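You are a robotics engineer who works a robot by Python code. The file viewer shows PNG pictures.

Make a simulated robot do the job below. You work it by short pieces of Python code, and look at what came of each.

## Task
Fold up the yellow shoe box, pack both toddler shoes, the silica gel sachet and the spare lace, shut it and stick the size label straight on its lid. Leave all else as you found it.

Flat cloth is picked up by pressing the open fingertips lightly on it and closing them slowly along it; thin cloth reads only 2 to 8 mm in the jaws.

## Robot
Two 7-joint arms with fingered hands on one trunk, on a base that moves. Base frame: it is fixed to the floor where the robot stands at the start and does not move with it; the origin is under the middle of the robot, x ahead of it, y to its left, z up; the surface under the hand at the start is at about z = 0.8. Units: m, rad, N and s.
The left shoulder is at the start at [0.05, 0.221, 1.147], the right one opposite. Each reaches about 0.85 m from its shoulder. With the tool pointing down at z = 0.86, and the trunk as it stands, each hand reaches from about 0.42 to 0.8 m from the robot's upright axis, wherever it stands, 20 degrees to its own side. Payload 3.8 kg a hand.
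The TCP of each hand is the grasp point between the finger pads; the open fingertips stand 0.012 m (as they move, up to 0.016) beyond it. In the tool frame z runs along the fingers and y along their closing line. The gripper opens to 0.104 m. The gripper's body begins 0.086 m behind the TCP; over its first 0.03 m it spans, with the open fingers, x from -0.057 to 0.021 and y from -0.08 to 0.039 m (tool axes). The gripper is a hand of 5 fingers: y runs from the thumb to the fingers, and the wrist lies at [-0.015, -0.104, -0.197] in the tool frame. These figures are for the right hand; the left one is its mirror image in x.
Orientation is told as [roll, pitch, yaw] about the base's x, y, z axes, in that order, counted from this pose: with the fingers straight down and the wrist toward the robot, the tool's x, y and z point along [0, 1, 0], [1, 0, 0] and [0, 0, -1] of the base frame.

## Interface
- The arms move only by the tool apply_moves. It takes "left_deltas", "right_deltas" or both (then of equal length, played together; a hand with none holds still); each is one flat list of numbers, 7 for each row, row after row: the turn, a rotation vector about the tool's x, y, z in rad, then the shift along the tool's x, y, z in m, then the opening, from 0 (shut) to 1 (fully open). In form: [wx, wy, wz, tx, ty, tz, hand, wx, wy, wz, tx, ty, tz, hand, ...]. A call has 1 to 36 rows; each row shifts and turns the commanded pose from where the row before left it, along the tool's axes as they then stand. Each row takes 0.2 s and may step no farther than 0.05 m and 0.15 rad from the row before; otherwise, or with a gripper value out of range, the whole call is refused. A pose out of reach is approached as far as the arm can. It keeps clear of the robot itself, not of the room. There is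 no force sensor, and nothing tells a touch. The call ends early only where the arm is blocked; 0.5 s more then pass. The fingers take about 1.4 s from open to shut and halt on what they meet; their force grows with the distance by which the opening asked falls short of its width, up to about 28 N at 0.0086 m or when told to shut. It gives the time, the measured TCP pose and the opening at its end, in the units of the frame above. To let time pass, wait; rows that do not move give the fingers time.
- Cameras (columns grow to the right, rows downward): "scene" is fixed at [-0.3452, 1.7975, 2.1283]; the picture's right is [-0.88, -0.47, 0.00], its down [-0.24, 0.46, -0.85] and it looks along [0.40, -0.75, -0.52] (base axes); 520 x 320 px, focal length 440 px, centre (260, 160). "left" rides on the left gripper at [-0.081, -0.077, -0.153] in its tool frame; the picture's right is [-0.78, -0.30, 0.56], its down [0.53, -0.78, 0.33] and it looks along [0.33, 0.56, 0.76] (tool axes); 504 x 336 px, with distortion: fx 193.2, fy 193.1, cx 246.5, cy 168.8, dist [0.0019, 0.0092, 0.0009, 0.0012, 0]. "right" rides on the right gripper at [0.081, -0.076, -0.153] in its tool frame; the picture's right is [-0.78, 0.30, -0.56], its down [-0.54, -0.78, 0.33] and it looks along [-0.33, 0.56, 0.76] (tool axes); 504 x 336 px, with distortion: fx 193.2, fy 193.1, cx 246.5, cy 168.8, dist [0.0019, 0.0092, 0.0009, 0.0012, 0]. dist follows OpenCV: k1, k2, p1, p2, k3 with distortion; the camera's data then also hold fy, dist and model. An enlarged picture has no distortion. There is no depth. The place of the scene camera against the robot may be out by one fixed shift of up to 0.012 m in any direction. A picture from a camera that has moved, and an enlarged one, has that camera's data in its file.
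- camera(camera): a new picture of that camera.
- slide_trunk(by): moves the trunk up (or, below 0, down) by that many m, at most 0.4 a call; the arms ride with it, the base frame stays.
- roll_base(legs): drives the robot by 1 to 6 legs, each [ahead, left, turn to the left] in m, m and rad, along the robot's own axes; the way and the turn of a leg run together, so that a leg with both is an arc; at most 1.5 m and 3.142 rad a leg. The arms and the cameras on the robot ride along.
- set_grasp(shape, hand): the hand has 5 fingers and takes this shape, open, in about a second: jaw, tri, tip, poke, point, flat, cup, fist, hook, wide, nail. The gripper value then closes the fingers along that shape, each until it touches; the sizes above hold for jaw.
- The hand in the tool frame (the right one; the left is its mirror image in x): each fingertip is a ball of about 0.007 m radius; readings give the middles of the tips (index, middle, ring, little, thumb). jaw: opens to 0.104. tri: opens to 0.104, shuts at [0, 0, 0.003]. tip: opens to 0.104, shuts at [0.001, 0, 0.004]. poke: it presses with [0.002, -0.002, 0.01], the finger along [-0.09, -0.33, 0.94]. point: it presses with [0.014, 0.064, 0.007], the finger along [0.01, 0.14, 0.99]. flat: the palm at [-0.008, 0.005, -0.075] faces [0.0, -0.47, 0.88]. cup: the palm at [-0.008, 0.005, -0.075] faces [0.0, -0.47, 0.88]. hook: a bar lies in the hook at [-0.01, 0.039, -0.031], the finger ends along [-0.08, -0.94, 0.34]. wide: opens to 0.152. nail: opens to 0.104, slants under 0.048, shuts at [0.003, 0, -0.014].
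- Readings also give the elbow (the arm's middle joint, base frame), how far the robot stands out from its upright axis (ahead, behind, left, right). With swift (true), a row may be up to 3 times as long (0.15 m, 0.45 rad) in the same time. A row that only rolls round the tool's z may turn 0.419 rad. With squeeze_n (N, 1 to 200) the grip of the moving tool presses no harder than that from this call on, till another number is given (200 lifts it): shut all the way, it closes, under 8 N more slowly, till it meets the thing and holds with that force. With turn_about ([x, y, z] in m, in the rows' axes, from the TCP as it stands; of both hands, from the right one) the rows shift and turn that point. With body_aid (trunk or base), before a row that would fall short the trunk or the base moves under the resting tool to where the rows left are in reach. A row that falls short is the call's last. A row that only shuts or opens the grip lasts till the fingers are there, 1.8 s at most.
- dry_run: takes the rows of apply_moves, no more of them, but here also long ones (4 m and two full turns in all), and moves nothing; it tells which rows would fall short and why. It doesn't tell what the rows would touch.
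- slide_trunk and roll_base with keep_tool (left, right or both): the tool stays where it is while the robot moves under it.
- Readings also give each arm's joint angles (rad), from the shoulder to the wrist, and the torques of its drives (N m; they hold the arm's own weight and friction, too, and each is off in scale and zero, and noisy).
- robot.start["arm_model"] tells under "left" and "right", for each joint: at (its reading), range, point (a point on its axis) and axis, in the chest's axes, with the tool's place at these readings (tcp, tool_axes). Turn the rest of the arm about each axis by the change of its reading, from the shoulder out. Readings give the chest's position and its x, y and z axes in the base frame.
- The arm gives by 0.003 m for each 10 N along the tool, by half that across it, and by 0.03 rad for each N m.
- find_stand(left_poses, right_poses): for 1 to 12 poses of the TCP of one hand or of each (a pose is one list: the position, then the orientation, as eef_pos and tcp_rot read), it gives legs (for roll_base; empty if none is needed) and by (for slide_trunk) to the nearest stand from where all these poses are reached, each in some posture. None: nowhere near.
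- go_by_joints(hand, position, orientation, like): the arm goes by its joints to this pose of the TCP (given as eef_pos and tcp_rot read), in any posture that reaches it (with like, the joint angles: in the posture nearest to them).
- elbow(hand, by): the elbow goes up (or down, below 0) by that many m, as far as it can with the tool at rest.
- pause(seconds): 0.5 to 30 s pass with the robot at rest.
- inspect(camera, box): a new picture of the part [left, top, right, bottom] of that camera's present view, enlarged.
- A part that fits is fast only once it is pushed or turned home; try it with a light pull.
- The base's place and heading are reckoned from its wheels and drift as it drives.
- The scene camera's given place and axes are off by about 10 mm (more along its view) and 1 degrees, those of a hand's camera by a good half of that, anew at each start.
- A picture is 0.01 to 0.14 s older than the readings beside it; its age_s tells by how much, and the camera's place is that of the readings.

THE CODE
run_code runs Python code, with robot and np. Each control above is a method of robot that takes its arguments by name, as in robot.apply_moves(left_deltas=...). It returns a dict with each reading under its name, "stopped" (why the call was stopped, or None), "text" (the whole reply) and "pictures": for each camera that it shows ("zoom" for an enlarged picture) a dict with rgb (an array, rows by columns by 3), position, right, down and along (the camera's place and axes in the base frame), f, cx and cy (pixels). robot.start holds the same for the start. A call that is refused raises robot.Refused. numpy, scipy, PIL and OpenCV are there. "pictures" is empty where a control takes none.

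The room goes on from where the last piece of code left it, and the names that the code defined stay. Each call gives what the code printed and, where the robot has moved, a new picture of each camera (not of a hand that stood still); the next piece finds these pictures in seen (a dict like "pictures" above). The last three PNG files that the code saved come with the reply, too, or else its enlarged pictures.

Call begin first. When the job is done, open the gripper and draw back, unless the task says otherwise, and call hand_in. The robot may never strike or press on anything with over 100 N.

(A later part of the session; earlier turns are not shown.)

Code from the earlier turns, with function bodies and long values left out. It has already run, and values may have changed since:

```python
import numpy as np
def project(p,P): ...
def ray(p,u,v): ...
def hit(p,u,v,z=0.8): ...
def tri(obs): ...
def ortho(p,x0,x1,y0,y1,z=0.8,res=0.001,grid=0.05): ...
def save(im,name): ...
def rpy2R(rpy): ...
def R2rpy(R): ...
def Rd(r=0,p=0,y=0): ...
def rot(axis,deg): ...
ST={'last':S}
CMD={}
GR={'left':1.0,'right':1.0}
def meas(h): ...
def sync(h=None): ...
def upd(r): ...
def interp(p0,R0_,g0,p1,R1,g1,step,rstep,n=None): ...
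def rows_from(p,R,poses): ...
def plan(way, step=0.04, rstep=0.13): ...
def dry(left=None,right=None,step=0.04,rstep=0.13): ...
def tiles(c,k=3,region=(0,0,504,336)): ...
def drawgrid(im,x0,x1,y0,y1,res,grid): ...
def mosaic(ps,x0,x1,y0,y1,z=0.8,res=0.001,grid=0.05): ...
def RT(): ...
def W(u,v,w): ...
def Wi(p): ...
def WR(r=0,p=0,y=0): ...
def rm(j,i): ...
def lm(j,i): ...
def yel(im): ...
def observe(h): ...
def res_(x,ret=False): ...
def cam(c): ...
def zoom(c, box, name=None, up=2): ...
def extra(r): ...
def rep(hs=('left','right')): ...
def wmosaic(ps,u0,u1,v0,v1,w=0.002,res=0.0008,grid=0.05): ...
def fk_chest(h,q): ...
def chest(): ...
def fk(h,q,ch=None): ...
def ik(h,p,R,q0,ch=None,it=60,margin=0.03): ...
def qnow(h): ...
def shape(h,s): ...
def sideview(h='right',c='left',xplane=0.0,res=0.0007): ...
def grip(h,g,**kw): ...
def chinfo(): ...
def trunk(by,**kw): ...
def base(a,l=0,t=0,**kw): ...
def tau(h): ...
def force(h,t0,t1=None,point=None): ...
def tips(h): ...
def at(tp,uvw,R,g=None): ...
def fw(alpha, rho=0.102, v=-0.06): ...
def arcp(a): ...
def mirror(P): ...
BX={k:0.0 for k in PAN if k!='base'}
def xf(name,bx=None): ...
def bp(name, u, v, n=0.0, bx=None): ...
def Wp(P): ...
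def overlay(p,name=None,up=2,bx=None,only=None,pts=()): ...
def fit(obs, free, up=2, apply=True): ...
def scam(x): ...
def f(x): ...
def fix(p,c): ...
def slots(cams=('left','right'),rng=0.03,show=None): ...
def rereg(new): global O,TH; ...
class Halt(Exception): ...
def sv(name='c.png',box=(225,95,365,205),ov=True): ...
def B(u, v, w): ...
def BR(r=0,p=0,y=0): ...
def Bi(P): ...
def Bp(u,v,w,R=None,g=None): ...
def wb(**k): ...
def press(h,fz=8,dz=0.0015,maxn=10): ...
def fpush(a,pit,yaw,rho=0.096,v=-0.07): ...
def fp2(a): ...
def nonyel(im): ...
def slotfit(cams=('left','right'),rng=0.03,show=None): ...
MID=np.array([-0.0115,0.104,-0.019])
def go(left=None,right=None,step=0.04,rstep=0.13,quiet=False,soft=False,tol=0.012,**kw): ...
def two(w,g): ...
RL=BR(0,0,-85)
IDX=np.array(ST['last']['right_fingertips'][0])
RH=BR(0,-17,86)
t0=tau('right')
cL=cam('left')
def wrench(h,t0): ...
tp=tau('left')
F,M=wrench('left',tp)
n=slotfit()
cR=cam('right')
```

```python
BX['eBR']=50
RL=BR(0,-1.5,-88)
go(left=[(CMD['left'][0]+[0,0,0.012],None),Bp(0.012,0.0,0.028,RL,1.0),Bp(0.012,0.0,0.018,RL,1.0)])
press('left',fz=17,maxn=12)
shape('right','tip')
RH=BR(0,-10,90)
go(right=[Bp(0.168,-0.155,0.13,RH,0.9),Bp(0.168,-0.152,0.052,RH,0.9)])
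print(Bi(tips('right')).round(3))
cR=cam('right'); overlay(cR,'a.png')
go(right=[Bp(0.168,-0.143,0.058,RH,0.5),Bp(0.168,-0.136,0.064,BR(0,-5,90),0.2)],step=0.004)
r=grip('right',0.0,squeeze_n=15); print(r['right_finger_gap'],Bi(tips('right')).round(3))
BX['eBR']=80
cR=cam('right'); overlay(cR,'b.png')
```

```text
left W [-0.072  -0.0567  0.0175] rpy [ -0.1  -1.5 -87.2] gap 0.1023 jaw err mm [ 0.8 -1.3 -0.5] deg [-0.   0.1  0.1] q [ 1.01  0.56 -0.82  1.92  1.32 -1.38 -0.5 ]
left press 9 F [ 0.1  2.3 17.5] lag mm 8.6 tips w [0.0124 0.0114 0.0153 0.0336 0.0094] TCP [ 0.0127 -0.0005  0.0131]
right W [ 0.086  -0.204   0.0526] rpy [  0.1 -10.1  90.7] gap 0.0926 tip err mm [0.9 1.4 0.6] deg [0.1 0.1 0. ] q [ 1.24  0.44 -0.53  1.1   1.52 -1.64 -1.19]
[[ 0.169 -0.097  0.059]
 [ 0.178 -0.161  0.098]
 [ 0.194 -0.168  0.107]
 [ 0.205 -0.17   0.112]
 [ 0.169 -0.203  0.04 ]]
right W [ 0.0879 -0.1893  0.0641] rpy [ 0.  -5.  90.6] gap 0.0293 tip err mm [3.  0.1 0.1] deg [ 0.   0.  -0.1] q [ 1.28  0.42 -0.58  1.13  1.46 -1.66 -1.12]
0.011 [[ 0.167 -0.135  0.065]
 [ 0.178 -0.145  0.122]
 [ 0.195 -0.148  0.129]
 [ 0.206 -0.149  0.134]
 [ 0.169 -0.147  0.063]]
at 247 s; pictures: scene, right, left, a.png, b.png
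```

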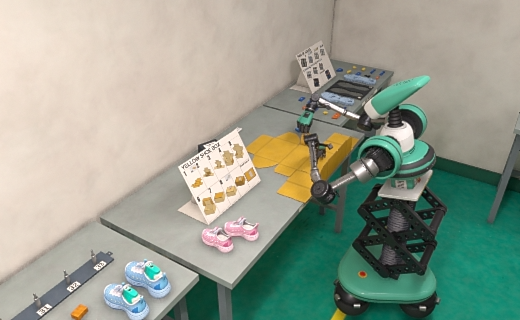

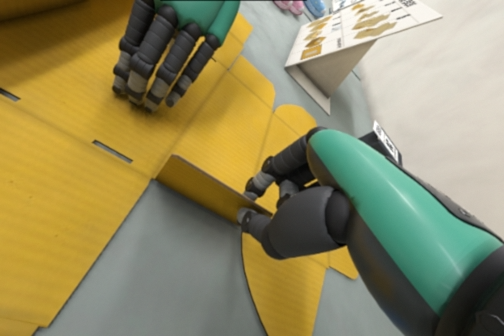

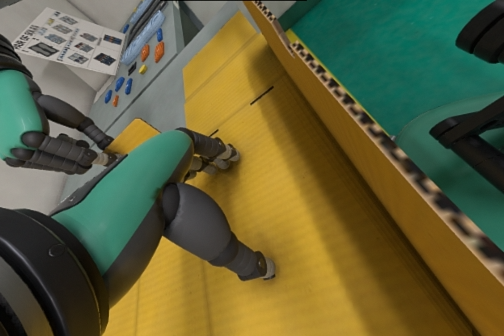

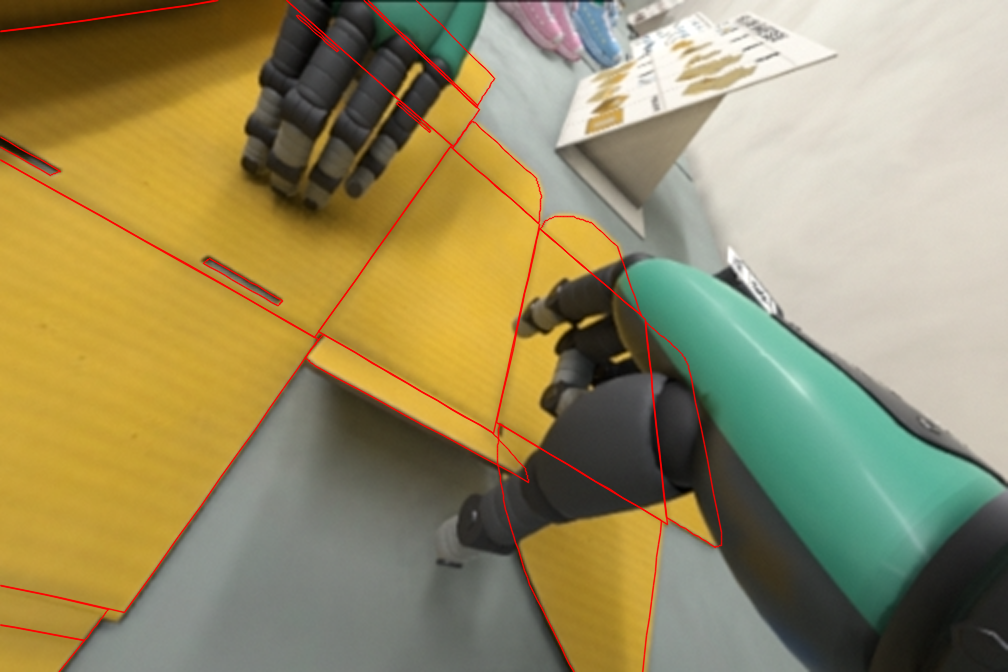

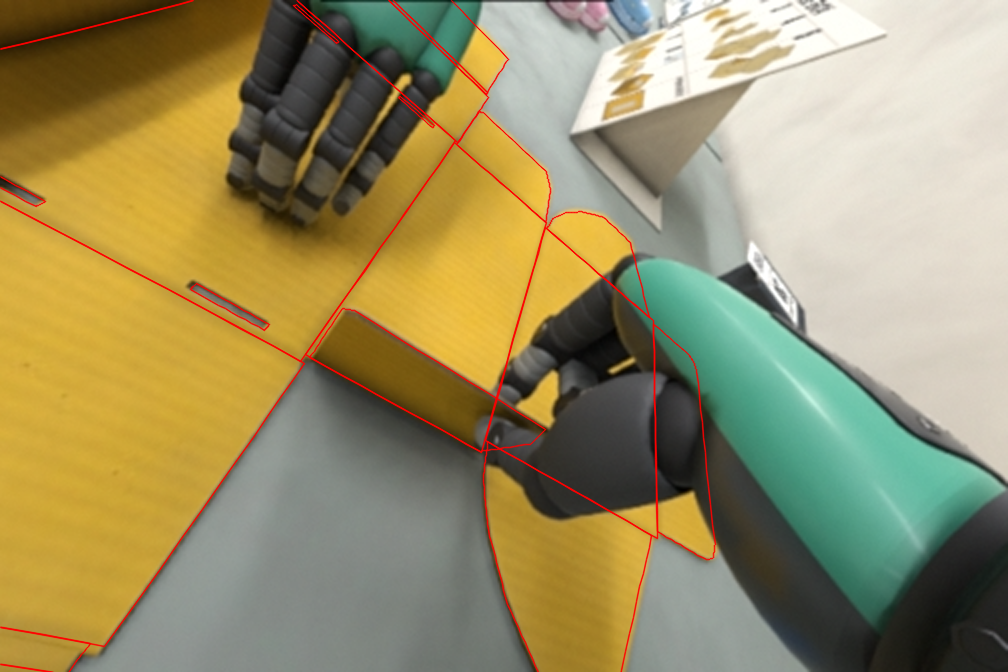

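```python
p0=Bi(Wi(CMD['right'][0])); R0h=CMD['right'][1]; print(p0)
def earc(a):
    hinge=np.array([0.086,0,0.001]); p=hinge+rot([0,-1,0],a)@(p0-hinge)
    ax=RT()@rot([0,0,1],BX['th'])@np.array([0,-1,0.])
    return Bp(*p,rot(ax,a*0.4)@R0h,0.0)
go(right=[earc(a) for a in range(5,46,5)])
BX['B']=45
cR=cam('right'); overlay(cR,'a.png'); cS=sv('c.png'); print(Bi(tips('right'))[[0,4]].round(3))
```

```text
[ 0.168 -0.136  0.064]
right W [ 0.0195 -0.1891  0.103 ] rpy [-18.1  -4.6  92.2] gap 0.0074 tip err mm [ 3.2  1.2 -0.5] deg [-0.1 -0.  -0.1] q [ 1.01  0.67 -0.46  1.81  1.45 -1.49 -0.98]
[[ 0.101 -0.132  0.101]
 [ 0.1   -0.145  0.1  ]]
at 252 s; pictures: scene, right, a.png, c.png
```

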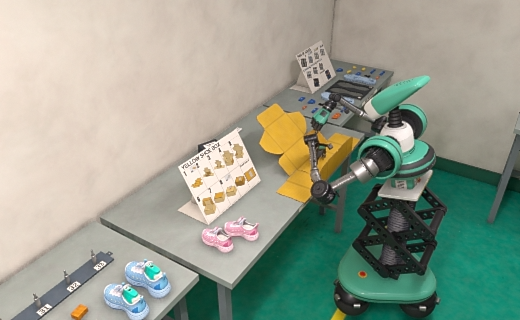

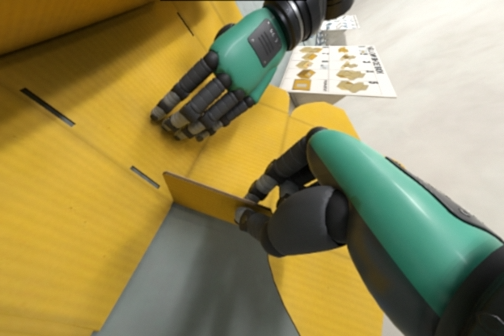

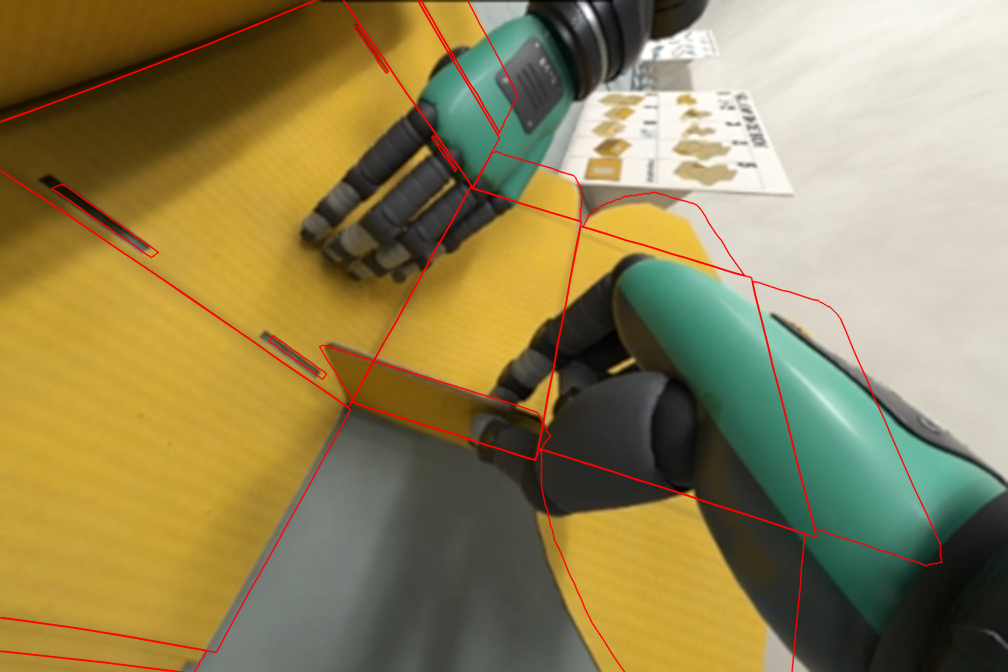

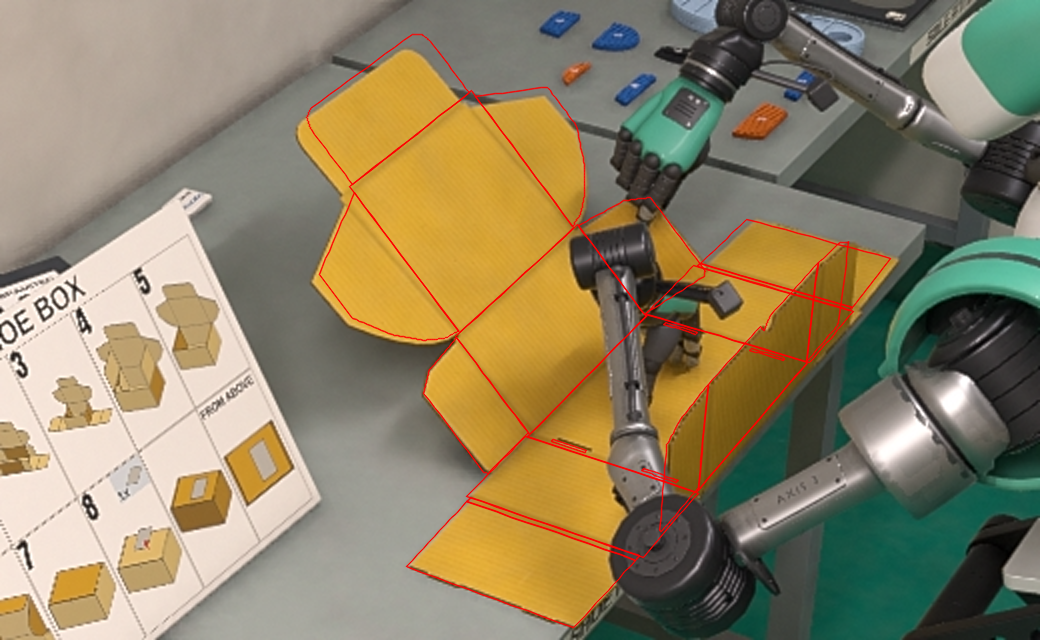

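```python
go(right=[earc(a) for a in list(range(50,86,5))+[89]])
BX['B']=89
cR=cam('right'); overlay(cR,'a.png'); cS=sv('b.png',box=(225,70,365,205))
go(right=[earc(a) for a in range(85,49,-5)])
grip('right',0.9,squeeze_n=200)
p,R=CMD['right']
go(right=(p-R[:,2]*0.08+RT()@np.array([0,-0.02,0]),R))
BX.update(B=47,lid=-3,eBR=48)
cS=sv('c.png',box=(225,70,365,205))
```

```text
right W [-0.0564 -0.1909  0.086 ] rpy [-35.9  -4.2  93.6] gap 0.0071 tip err mm [2.2 0.2 1.9] deg [ 0.1 -0.2 -0. ] q [ 0.52  0.91 -0.22  2.33  1.32 -1.16 -1.01]
right W [ 0.0081 -0.1904  0.1048] rpy [-19.8  -5.   92.5] gap 0.0072 tip err mm [ 0.7 -0.1  0.5] deg [0.3 0.3 0.1] q [ 0.96  0.71 -0.44  1.88  1.46 -1.46 -0.97]
right W [-0.0187 -0.2172  0.1789] rpy [-20.   -4.6  92.2] gap 0.094 tip err mm [ 1.1  0.4 -0.3] deg [-0.1  0.1 -0.2] q [ 1.07  0.77 -0.34  1.94  1.58 -1.59 -0.87]
at 263 s; pictures: scene, right, a.png, b.png, c.png
```

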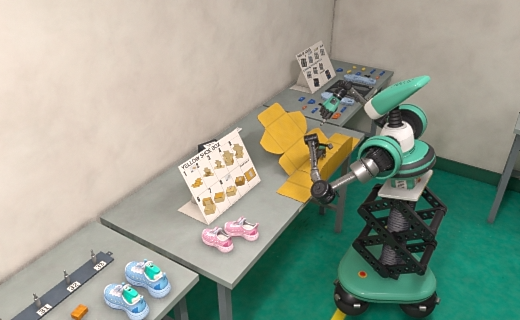

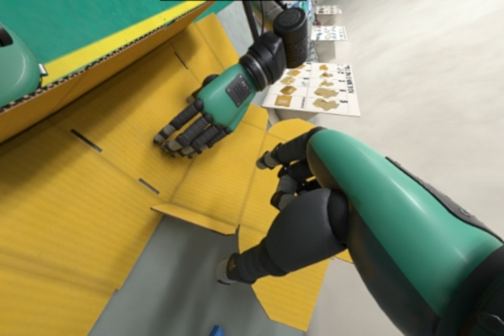

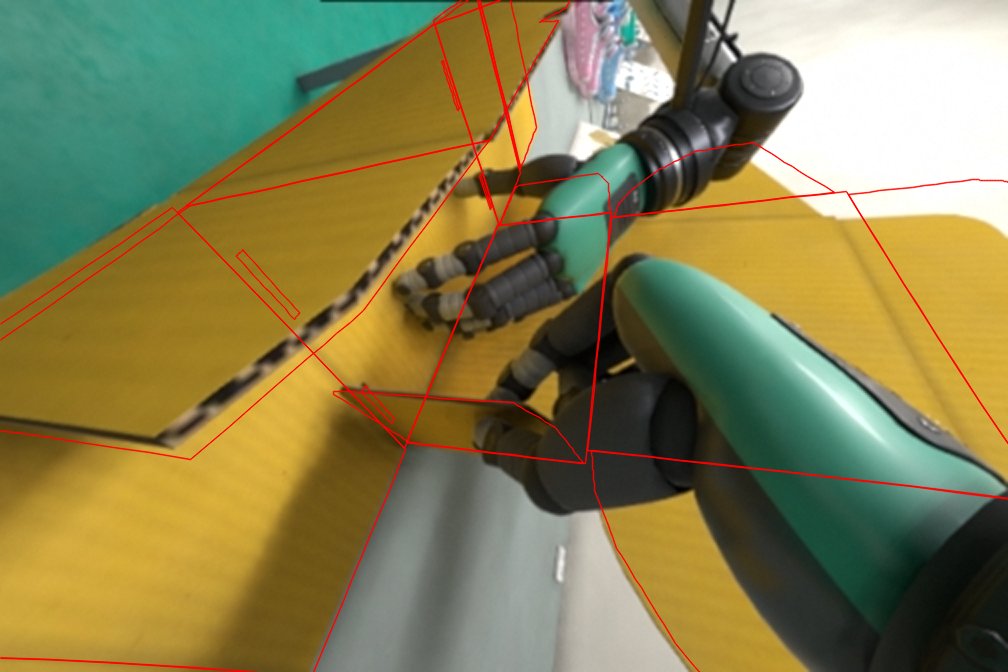

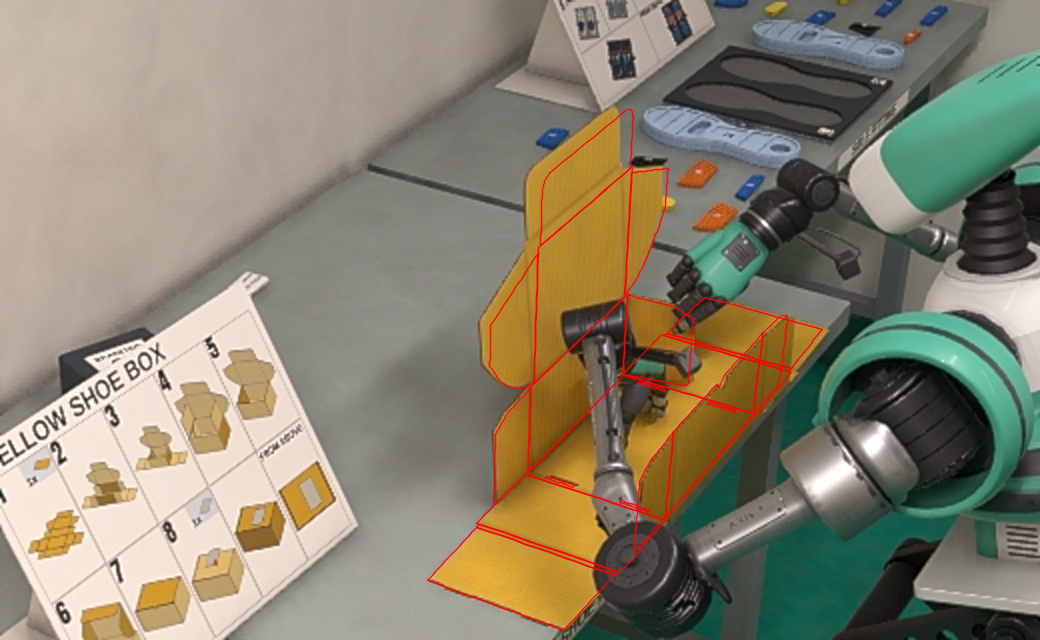

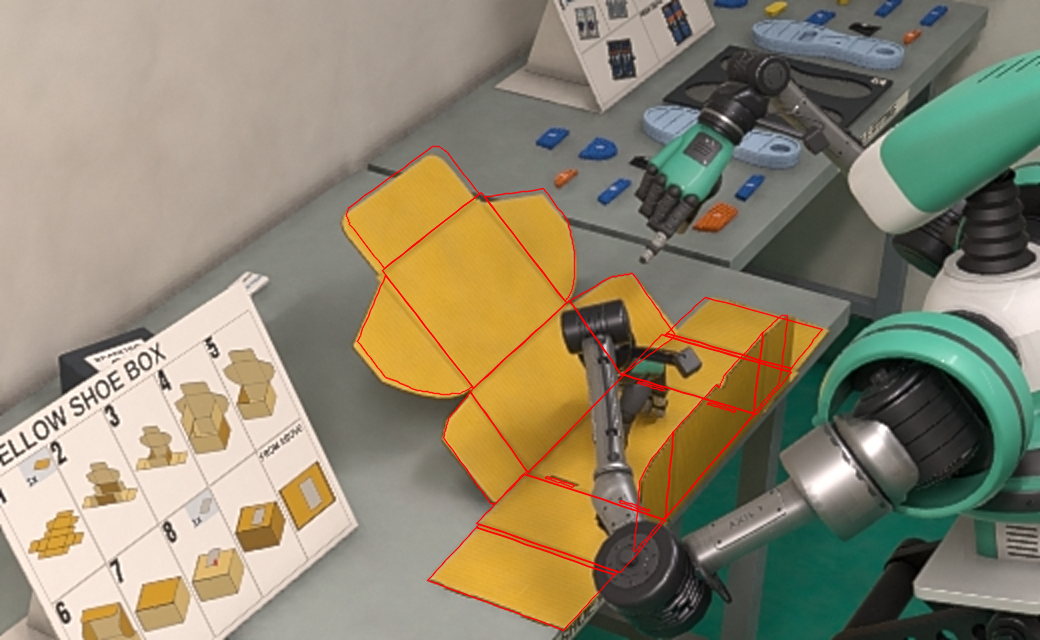

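```python
BX.update(B=46,F=87)
n=slotfit()
if n: BX.update(n)
RH=BR(0,-15,90)
go(right=Bp(0.03,-0.22,0.17,RH))
shape('right','point'); grip('right',0.0)
go(right=at(IDX,B(0.03,-0.16,0.10),RH))
IDX=np.array(ST['last']['right_fingertips'][0]); print(IDX)
go(right=[at(IDX,B(0.035,-0.152,0.055),RH)])
go(right=[at(IDX,B(0.058,-0.158,0.044),RH),at(IDX,B(0.071,-0.172,0.034),RH),at(IDX,B(0.081,-0.183,0.021),RH),at(IDX,B(0.076,-0.184,0.015),RH)],step=0.008)
press('right',fz=13,maxn=10)
print(Bi(tips('right')).round(3))
BX.update(eBR=5)
cR=cam('right'); overlay(cR,'a.png'); cS=sv('c.png',box=(225,70,365,205))
```

```text
slots [('r', 1, -1), ('r', -1, 1), ('r', -1, -1)] pose [-83.7 -54.4  -0. ] res [ 0.1  0.3  0.1 -0.9 -0.3  0.5]
right W [-0.0522 -0.2735  0.1688] rpy [ -0.1 -15.2  90. ] gap 0.094 tip err mm [ 1.6  0.9 -1.2] deg [ 0.2 -0.1 -0. ] q [ 0.97  0.83 -0.21  1.75  1.9  -1.74 -0.84]
right W [-0.0377 -0.2746  0.0823] rpy [  0.1 -15.4  89.9] gap 0.0 point err mm [ 1.9  0.9 -1.4] deg [ 0.4  0.1 -0.1] q [ 0.8   0.81 -0.22  1.7   1.8  -1.66 -1.03]
[0.0135 0.0629 0.0007]
right W [-0.0341 -0.267   0.0392] rpy [  0.2 -15.   90. ] gap 0.0 point err mm [ 1.2  0.4 -0.2] deg [-0.   0.2  0.1] q [ 0.74  0.78 -0.26  1.67  1.75 -1.61 -1.1 ]
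right W [ 0.0068 -0.2994 -0.0014] rpy [  0.1 -15.   90. ] gap 0.0962 point err mm [ 1.1 -0.1 -0.8] deg [-0.   0.1  0. ] q [ 0.84  0.72 -0.32  1.39  1.7  -1.64 -1.3 ]
right press 10 F [-1.1  0.7 10.1] lag mm 4.5 tips w [0.0075 0.0414 0.0452 0.0509 0.0238] TCP [ 0.0903 -0.244  -0.0111]
[[ 0.076 -0.182  0.007]
 [ 0.1   -0.267  0.041]
 [ 0.115 -0.269  0.045]
 [ 0.128 -0.272  0.051]
 [ 0.072 -0.222  0.024]]
at 283 s; pictures: scene, right, a.png, c.png
```

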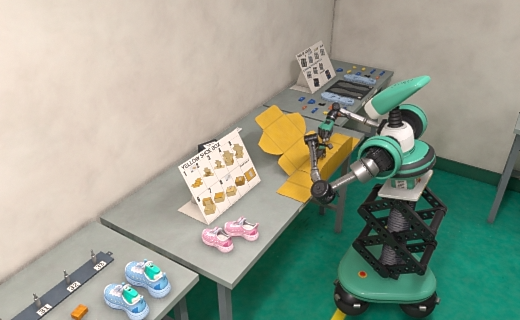

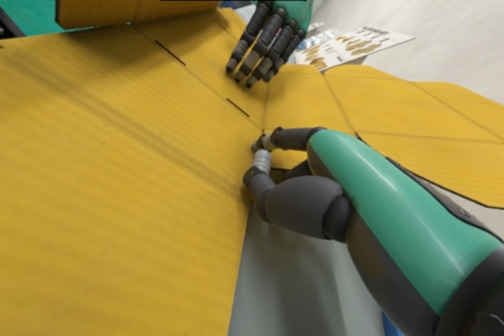

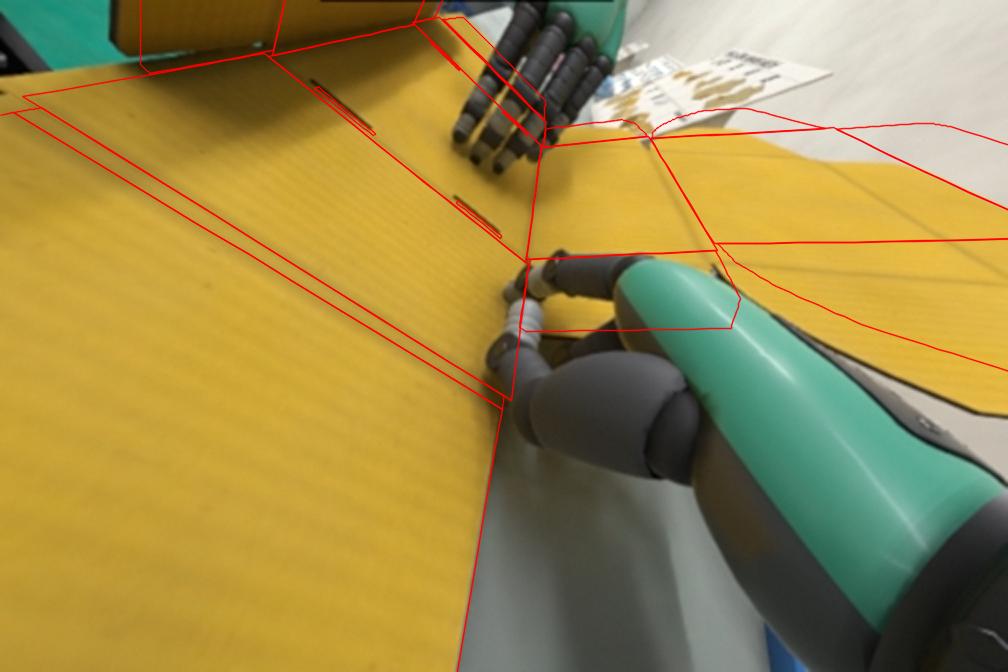

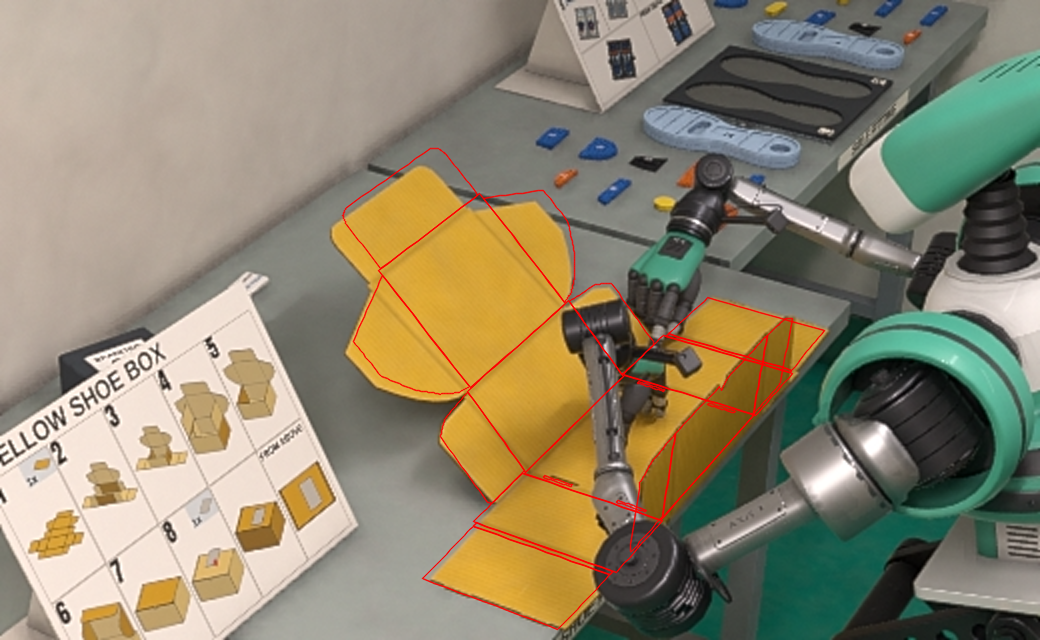

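```python
go(right=(CMD['right'][0]-[0,0,0.002],None),quiet=True)
go(left=[(CMD['left'][0]+[0,0,0.03],None),Bp(-0.01,0.03,0.22,BR(0,0,-60)),Bp(0.08,0.0,0.30,BR(0,-30,-10))])
shape('left','hook'); print(ST['last']['left_fingertips'])
BX.update(B=43,lid=-3)
cL=cam('left'); overlay(cL,'a.png'); cS=sv('c.png',box=(225,70,365,205))
HK=np.array([0.011,0.0415,-0.008])
def hookp(Bv,p,dep=0.02,n=-0.009,v=-0.07,yaw=-8):
    l=min(0.8*(Bv-46),33); return at(HK,bp('T',0.452-dep,v,n,wb(B=Bv,lid=l,T=l/3)),BR(0,p,yaw))
dry(left=[hookp(43,-35,dep=-0.03,n=0.03),hookp(43,-35,dep=-0.035,n=-0.02),hookp(43,-35)])
```

```text
left W [-0.0026 -0.0574  0.2962] rpy [ -0.2 -30.  -10. ] gap 0.1019 jaw err mm [ 1.1 -3.  -3.8] deg [-0.2  0.  -0.1] q [ 1.57  0.42 -0.88  2.15  0.51 -1.77  0.99]
[[-0.008, 0.033, -0.016], [0.0097, 0.0377, -0.0086], [0.0278, 0.0326, -0.0127], [0.0465, 0.0249, -0.0269], [-0.0487, 0.0488, -0.0418]]
every row is in reach
left fingertips at the last pose, as now bent (base frame): [[0.682, -0.258, 1.021], [0.693, -0.242, 1.019], [0.691, -0.223, 1.019], [0.68, -0.202, 1.026], [0.671, -0.298, 1.052]]
at 291 s; pictures: scene, right, left, a.png, c.png
```

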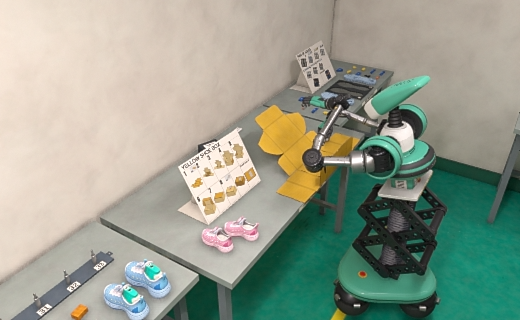

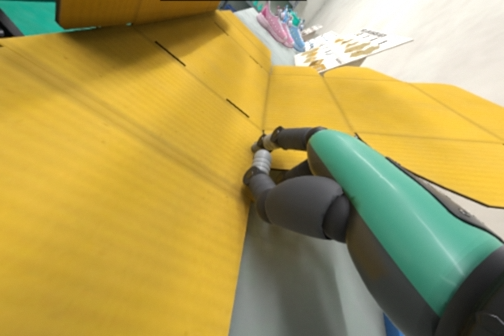

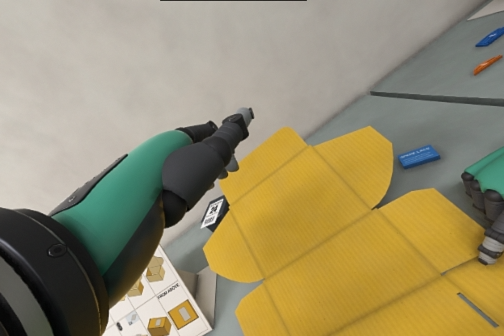

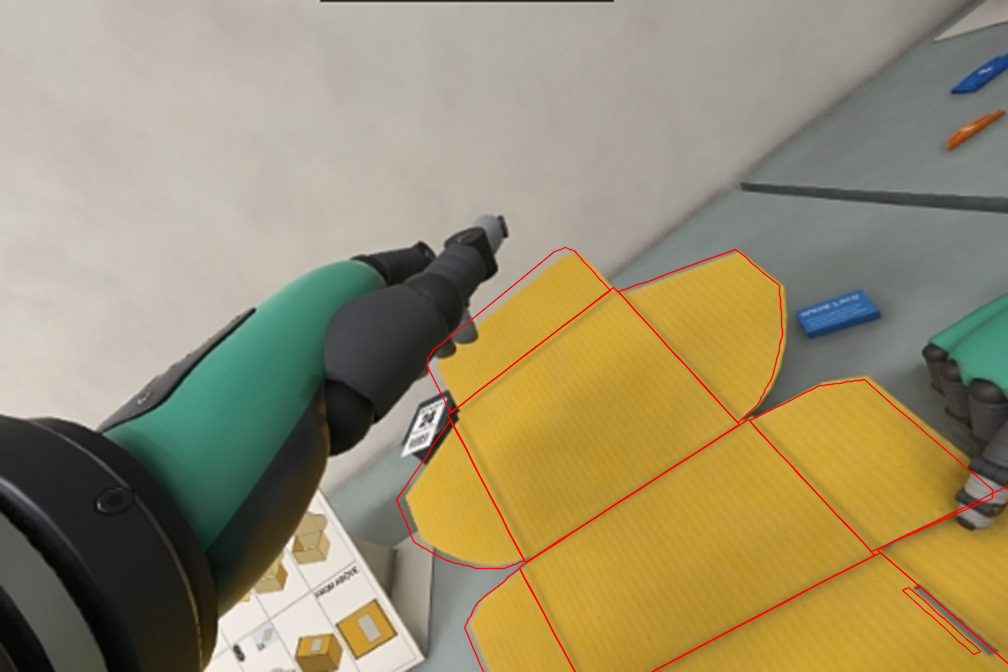

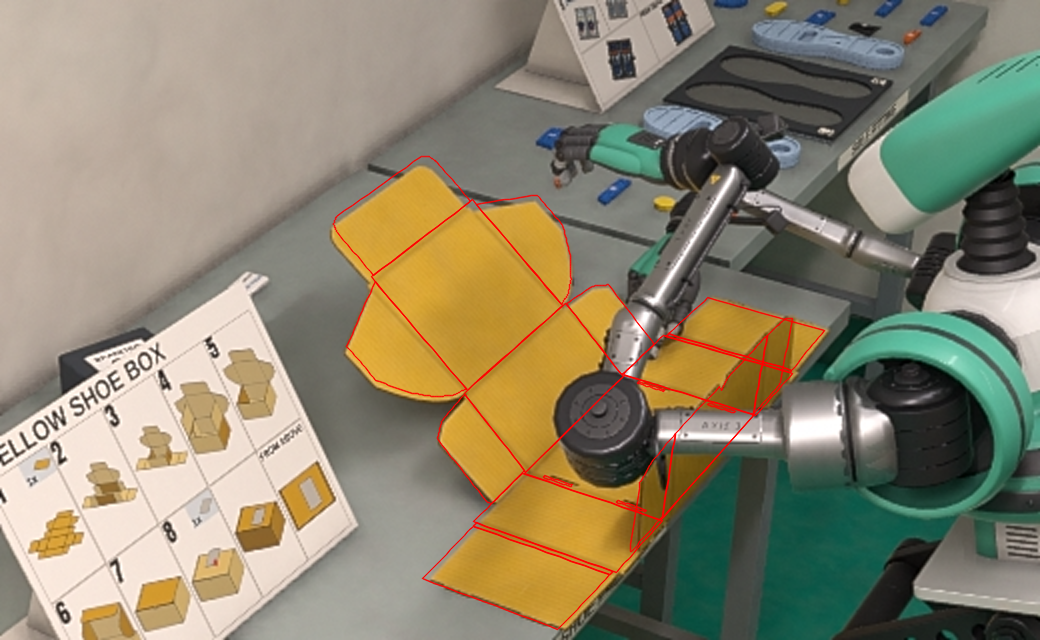

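```python
go(left=[hookp(42.5,-35,dep=-0.02,n=0.05),hookp(42.5,-35,dep=-0.03,n=-0.025),hookp(42.5,-35,dep=0.018,n=-0.02)],step=0.02)
cS=sv('a.png',box=(245,70,345,150))
go(left=[hookp(b,-35) for b in np.arange(45,76,3)])
BX.update(B=75,lid=23,T=8)
cR=cam('right'); overlay(cR,'b.png'); cS=sv('c.png',box=(225,60,385,205))
```

```text
left W [ 0.2558 -0.1248  0.1834] rpy [ -0.4 -35.   -6.8] gap 0.0397 hook err mm [7.  6.5 2.6] deg [-0.3  0.1  0.9] q [ 1.69  0.08 -1.31  1.03  0.31 -0.91  1.11]
left W [-0.0306 -0.1323  0.3084] rpy [ -0.2 -34.9  -7.9] gap 0.0397 hook err mm [ 0.  -1.2 -2.7] deg [-0.2  0.1 -0. ] q [ 1.83  0.26 -1.16  2.08  0.49 -1.82  1.28]
at 298 s; pictures: scene, left, a.png, b.png, c.png
```

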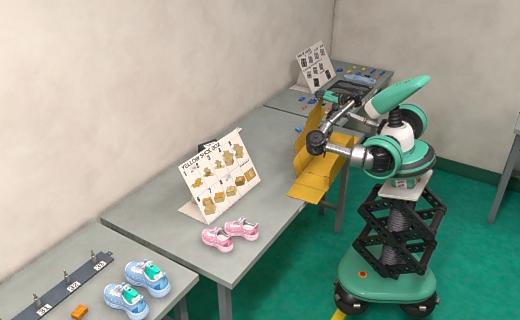

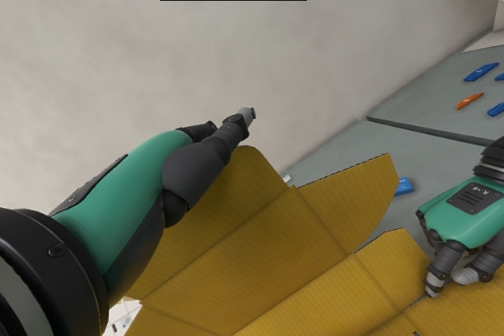

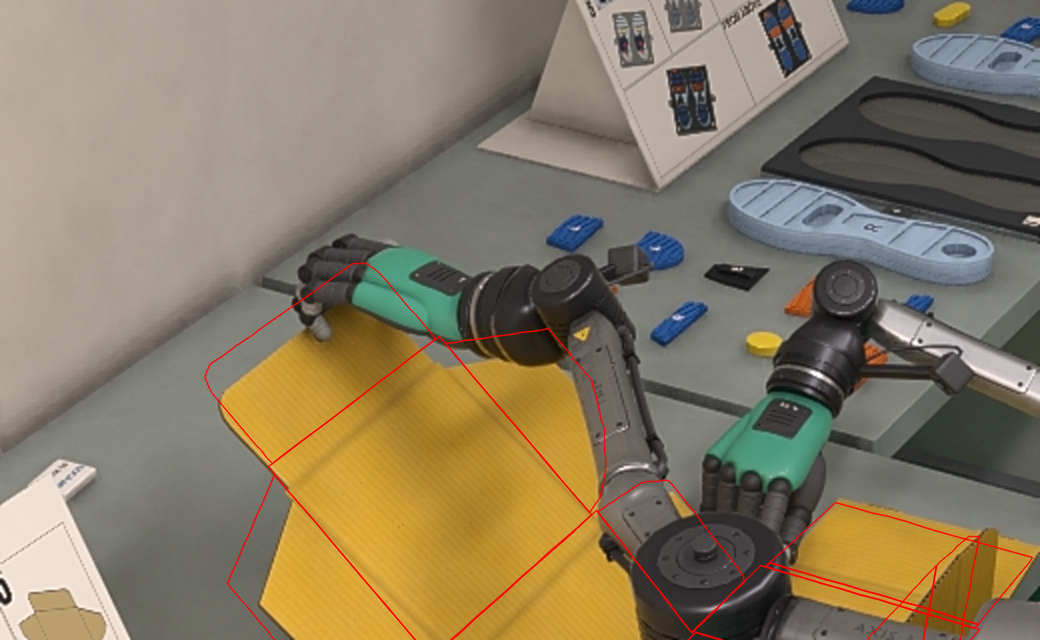

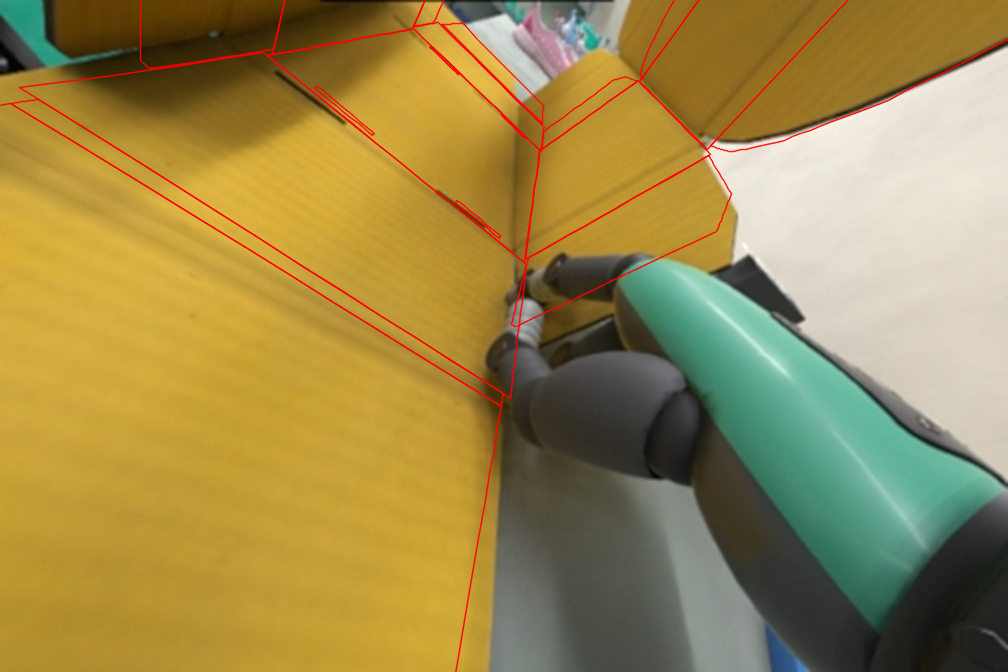

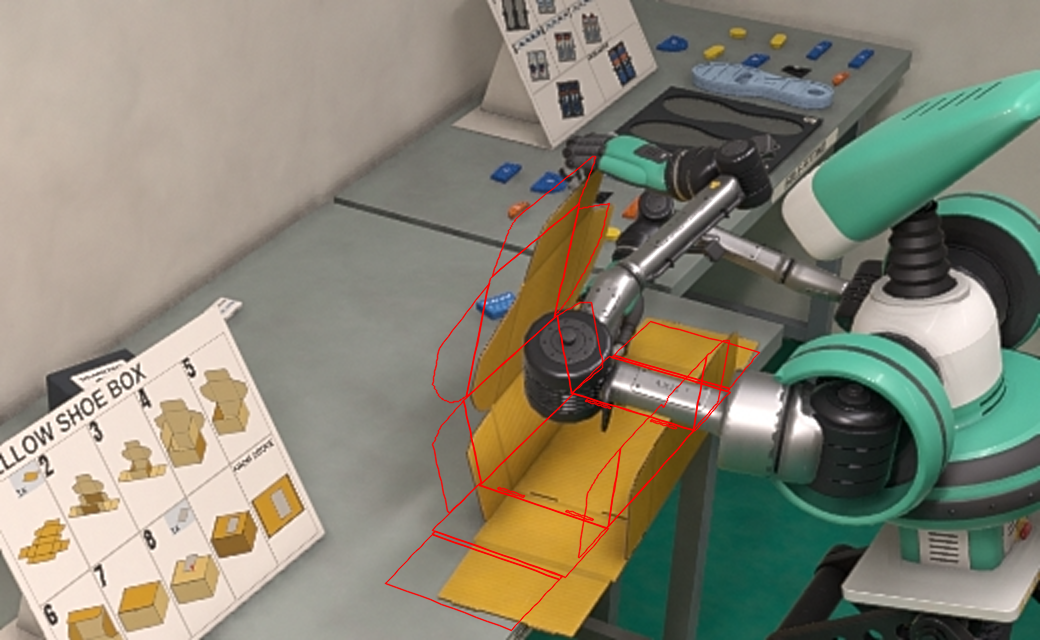

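```python
cL=cam('left'); BX.update(th=7,u=-0.105,v=-0.065)
n=slotfit(('right',))
if n: BX.update(n)
overlay(cL,'a.png'); overlay(cR,'b.png'); overlay(cS,'c.png'); print(tips('left').round(3),tips('right')[0].round(3))
```

```text
slots [('r', 1, -1), ('r', -1, 1), ('r', -1, -1)] pose [-107.5  -64.3    5.5] res [-0.4  0.8  0.5 -2.  -0.1  1.3]
[[-0.014 -0.142  0.341]
 [-0.004 -0.126  0.338]
 [-0.011 -0.107  0.338]
 [-0.025 -0.086  0.346]
 [-0.021 -0.184  0.37 ]] [-0.004 -0.238  0.008]
at 298 s; pictures: a.png, b.png, c.png
```

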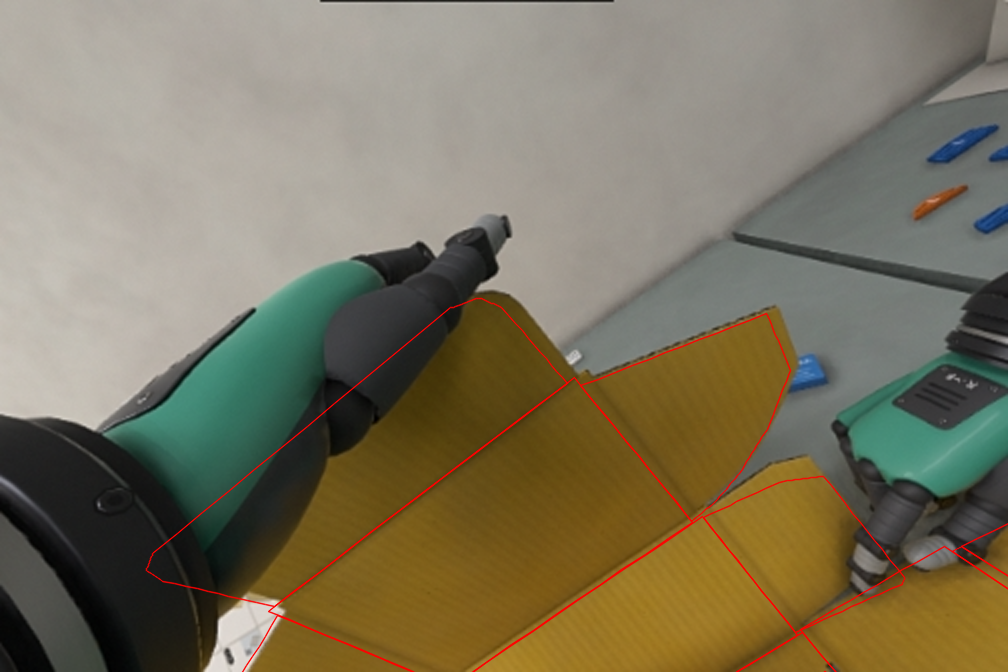

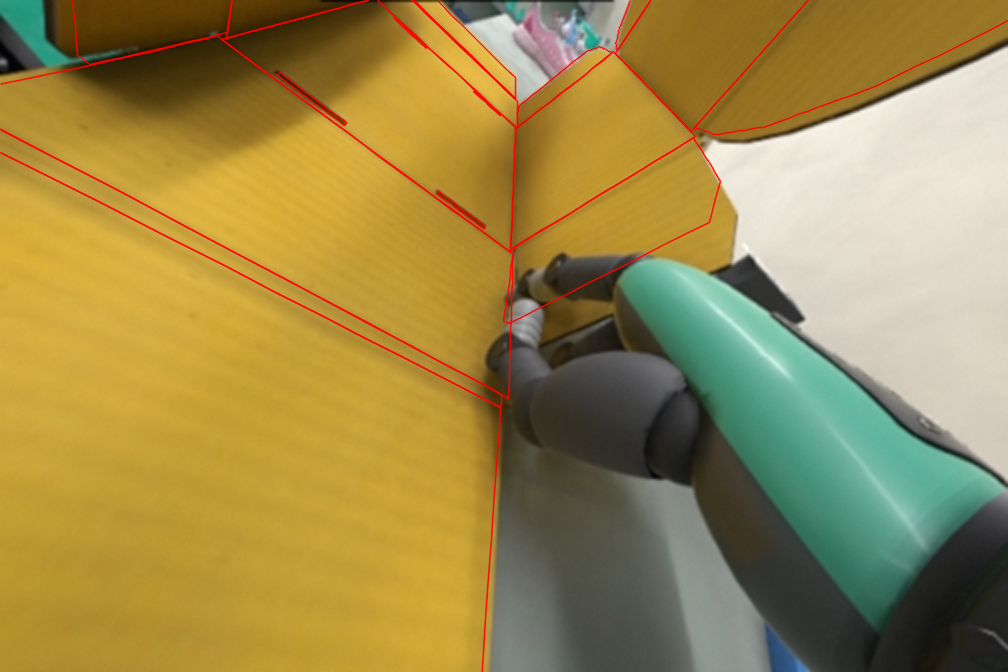

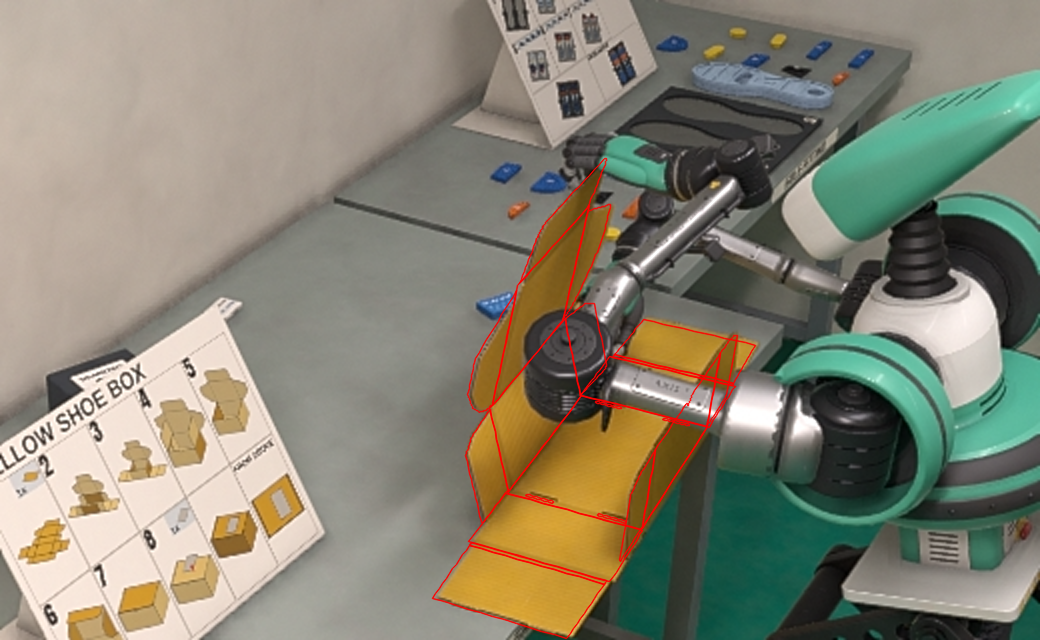

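```python
cr=CMD['right']; tb=tau('right')
base(-0.09,-0.05,keep_tool='both')
print('right cmd before',Wi(cr[0]).round(4),'now',Wi(meas('right')[0]).round(4),tips('right')[0].round(4),tau('right'),tb)
n=slotfit(('right',))
if n: BX.update(n)
cR=cam('right'); overlay(cR,'b.png')
def pit(b): return np.interp(b,[75,100,130],[-35,-15,10])
dry(left=[hookp(b,pit(b),yaw=-15) for b in np.arange(78,131,4)])
```

```text
['cut short: leg 1']
chest W [-0.4902 -0.0602  0.2793] pitch 13.4 base W [-0.525 -0.063] hd -0.2 [-0.157, 0.299] [0.599, 0.38, 0.352, 0.471]
right cmd before [ 0.0057 -0.2993 -0.0176] now [ 0.0079 -0.2988 -0.0106] [-0.0045 -0.2387  0.0081] [11.15  5.82  1.78  2.3  -1.72 -0.35 -0.29] [12.06  6.14  2.77  2.18 -1.81  0.06 -0.24]
slots [('r', 1, -1), ('r', -1, 1), ('r', -1, -1)] pose [-107.9  -62.     5.4] res [-0.7  1.2  0.7 -2.7  0.   1.5]
left hand would fall short: row 3, 4, 5, 6, 7, 8, 9, 10 (row 3: the arm would meet the robot's body; short by 0.021 m and 0.035 rad; no clear posture reaches the last pose from here; it does with the base -0.071 m ahead and 0.071 to the left; it does with the tool turned by [0.122, 0.506, 0.0] rad about the base axes; with body_aid the robot looks for a place from which the rows are in reach)
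left fingertips at the last pose, as now bent (base frame): [[0.105, -0.246, 0.967], [0.111, -0.229, 0.959], [0.111, -0.21, 0.966], [0.108, -0.19, 0.981], [0.114, -0.291, 0.987]]
at 299 s; pictures: scene, b.png
```

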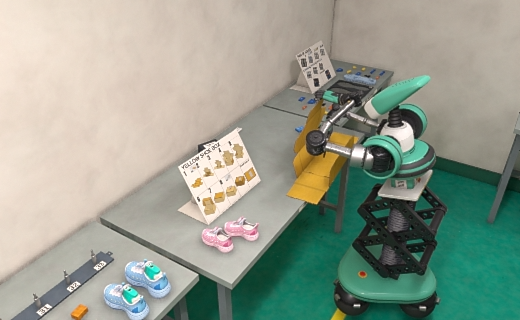

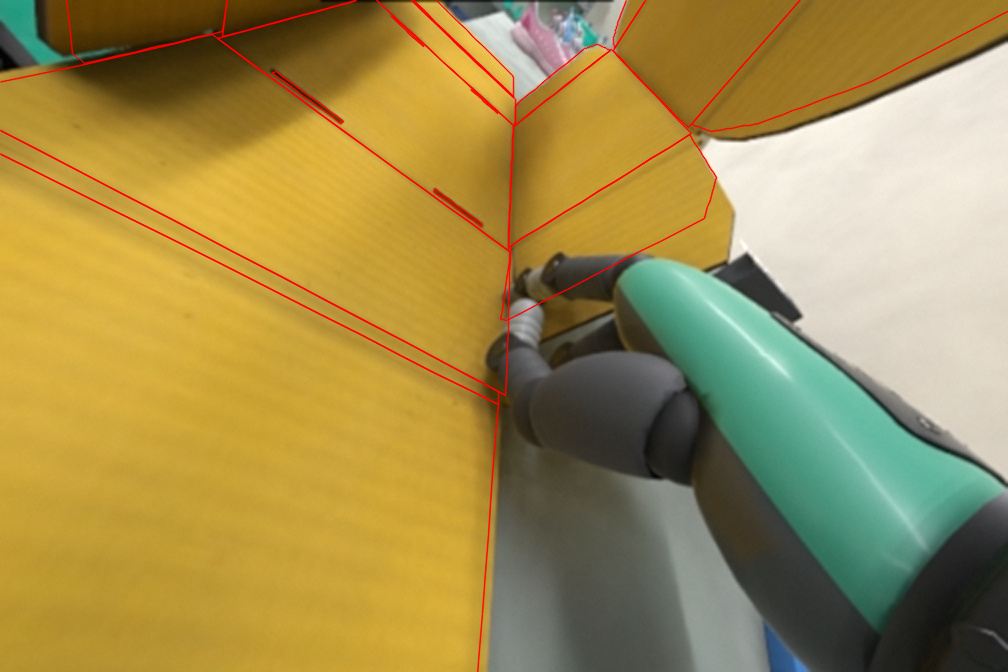

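```python
CMD['right']=cr
for ps,ys in [([-35,-10,5],[-14,-45,-60]),([-35,-20,-10],[-14,-55,-75]),([-35,5,25],[-14,-30,-35])]:
    print(ps,ys); r=robot.dry_run(left_deltas=rows_from(*CMD['left'],plan({'left':[hookp(b,np.interp(b,[75,95,130],ps),yaw=np.interp(b,[75,95,130],ys)) for b in np.arange(78,131,4)]},1,1)['left'])); print(r['text'].split('\n')[0])
```

```text
[-35, -10, 5] [-14, -45, -60]
left hand would fall short: row 2, 3, 4, 5, 6, 7, 8, 9, 10, 11, 12, 13, 14 (row 2: the arm would meet the robot's body; short by 0.021 m and 0.07 rad; the last pose is in reach with the trunk moved by 0.2 m; with body_aid the robot looks for a place from which the rows are in reach)
[-35, -20, -10] [-14, -55, -75]
left hand would fall short: row 2, 3, 4, 5, 6, 7, 8, 9, 10, 11, 12, 13, 14 (row 2: the arm would meet the robot's body; short by 0.018 m and 0.07 rad; the last pose is in reach with the trunk moved by 0.2 m; with body_aid the robot looks for a place from which the rows are in reach)
[-35, 5, 25] [-14, -30, -35]
left hand would fall short: row 2, 3, 4, 5, 6, 7, 8, 9, 10, 11, 12, 13, 14 (row 2: the arm would meet the robot's body; short by 0.011 m and 0.035 rad; the last pose is in reach with the trunk moved by 0.05 m; with body_aid the robot looks for a place from which the rows are in reach)
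at 299 s; pictures: scene
```

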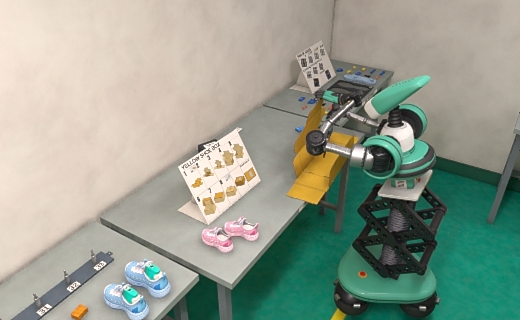

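```python
go(right=(CMD['right'][0]+[0,0,0.003],None)); print(force('right',tb).round(1))
cr=CMD['right']; cl=CMD['left']
r=base(-0.10,0.0,keep_tool='both'); print(r['stopped'])
print('right cmd before',Wi(cr[0]).round(4),'now',Wi(meas('right')[0]).round(4),tips('right')[0].round(4),tau('right'),tb); rep()
```

```text
right W [ 0.0081 -0.2983 -0.0066] rpy [  0.3 -17.3  90. ] gap 0.0959 point err mm [2.4 1.1 8. ] deg [2.3 0.3 0.1] q [ 0.83  0.7  -0.3   1.35  1.72 -1.64 -1.33]
[  1.8   0.2 -10.7]
['cut short: leg 1']
chest W [-0.5608 -0.0589  0.2792] pitch 13.5 base W [-0.599 -0.055] hd 0.2 [-0.156, 0.3] [0.671, 0.355, 0.352, 0.447]
None
right cmd before [ 0.0057 -0.2993 -0.0146] now [ 0.0086 -0.2972 -0.0087] [-0.0051 -0.2361  0.009 ] [23.61  3.37  5.19  6.62  1.08 -0.03 -0.07] [12.06  6.14  2.77  2.18 -1.81  0.06 -0.24]
left W [-0.0279 -0.1311  0.3084] rpy [ -0.1 -34.8  -7.8] gap 0.0398 hook err mm [0. 0. 0.] deg [0. 0. 0.] q [ 1.82  0.28 -1.17  1.88  0.47 -1.62  1.19]
right W [ 0.0086 -0.2972 -0.0087] rpy [  0.3 -16.7  89.9] gap 0.0001 point err mm [0. 0. 0.] deg [0. 0. 0.] q [ 1.15  0.53 -0.42  0.88  1.6  -1.69 -1.5 ]
at 302 s; pictures: scene, right
```

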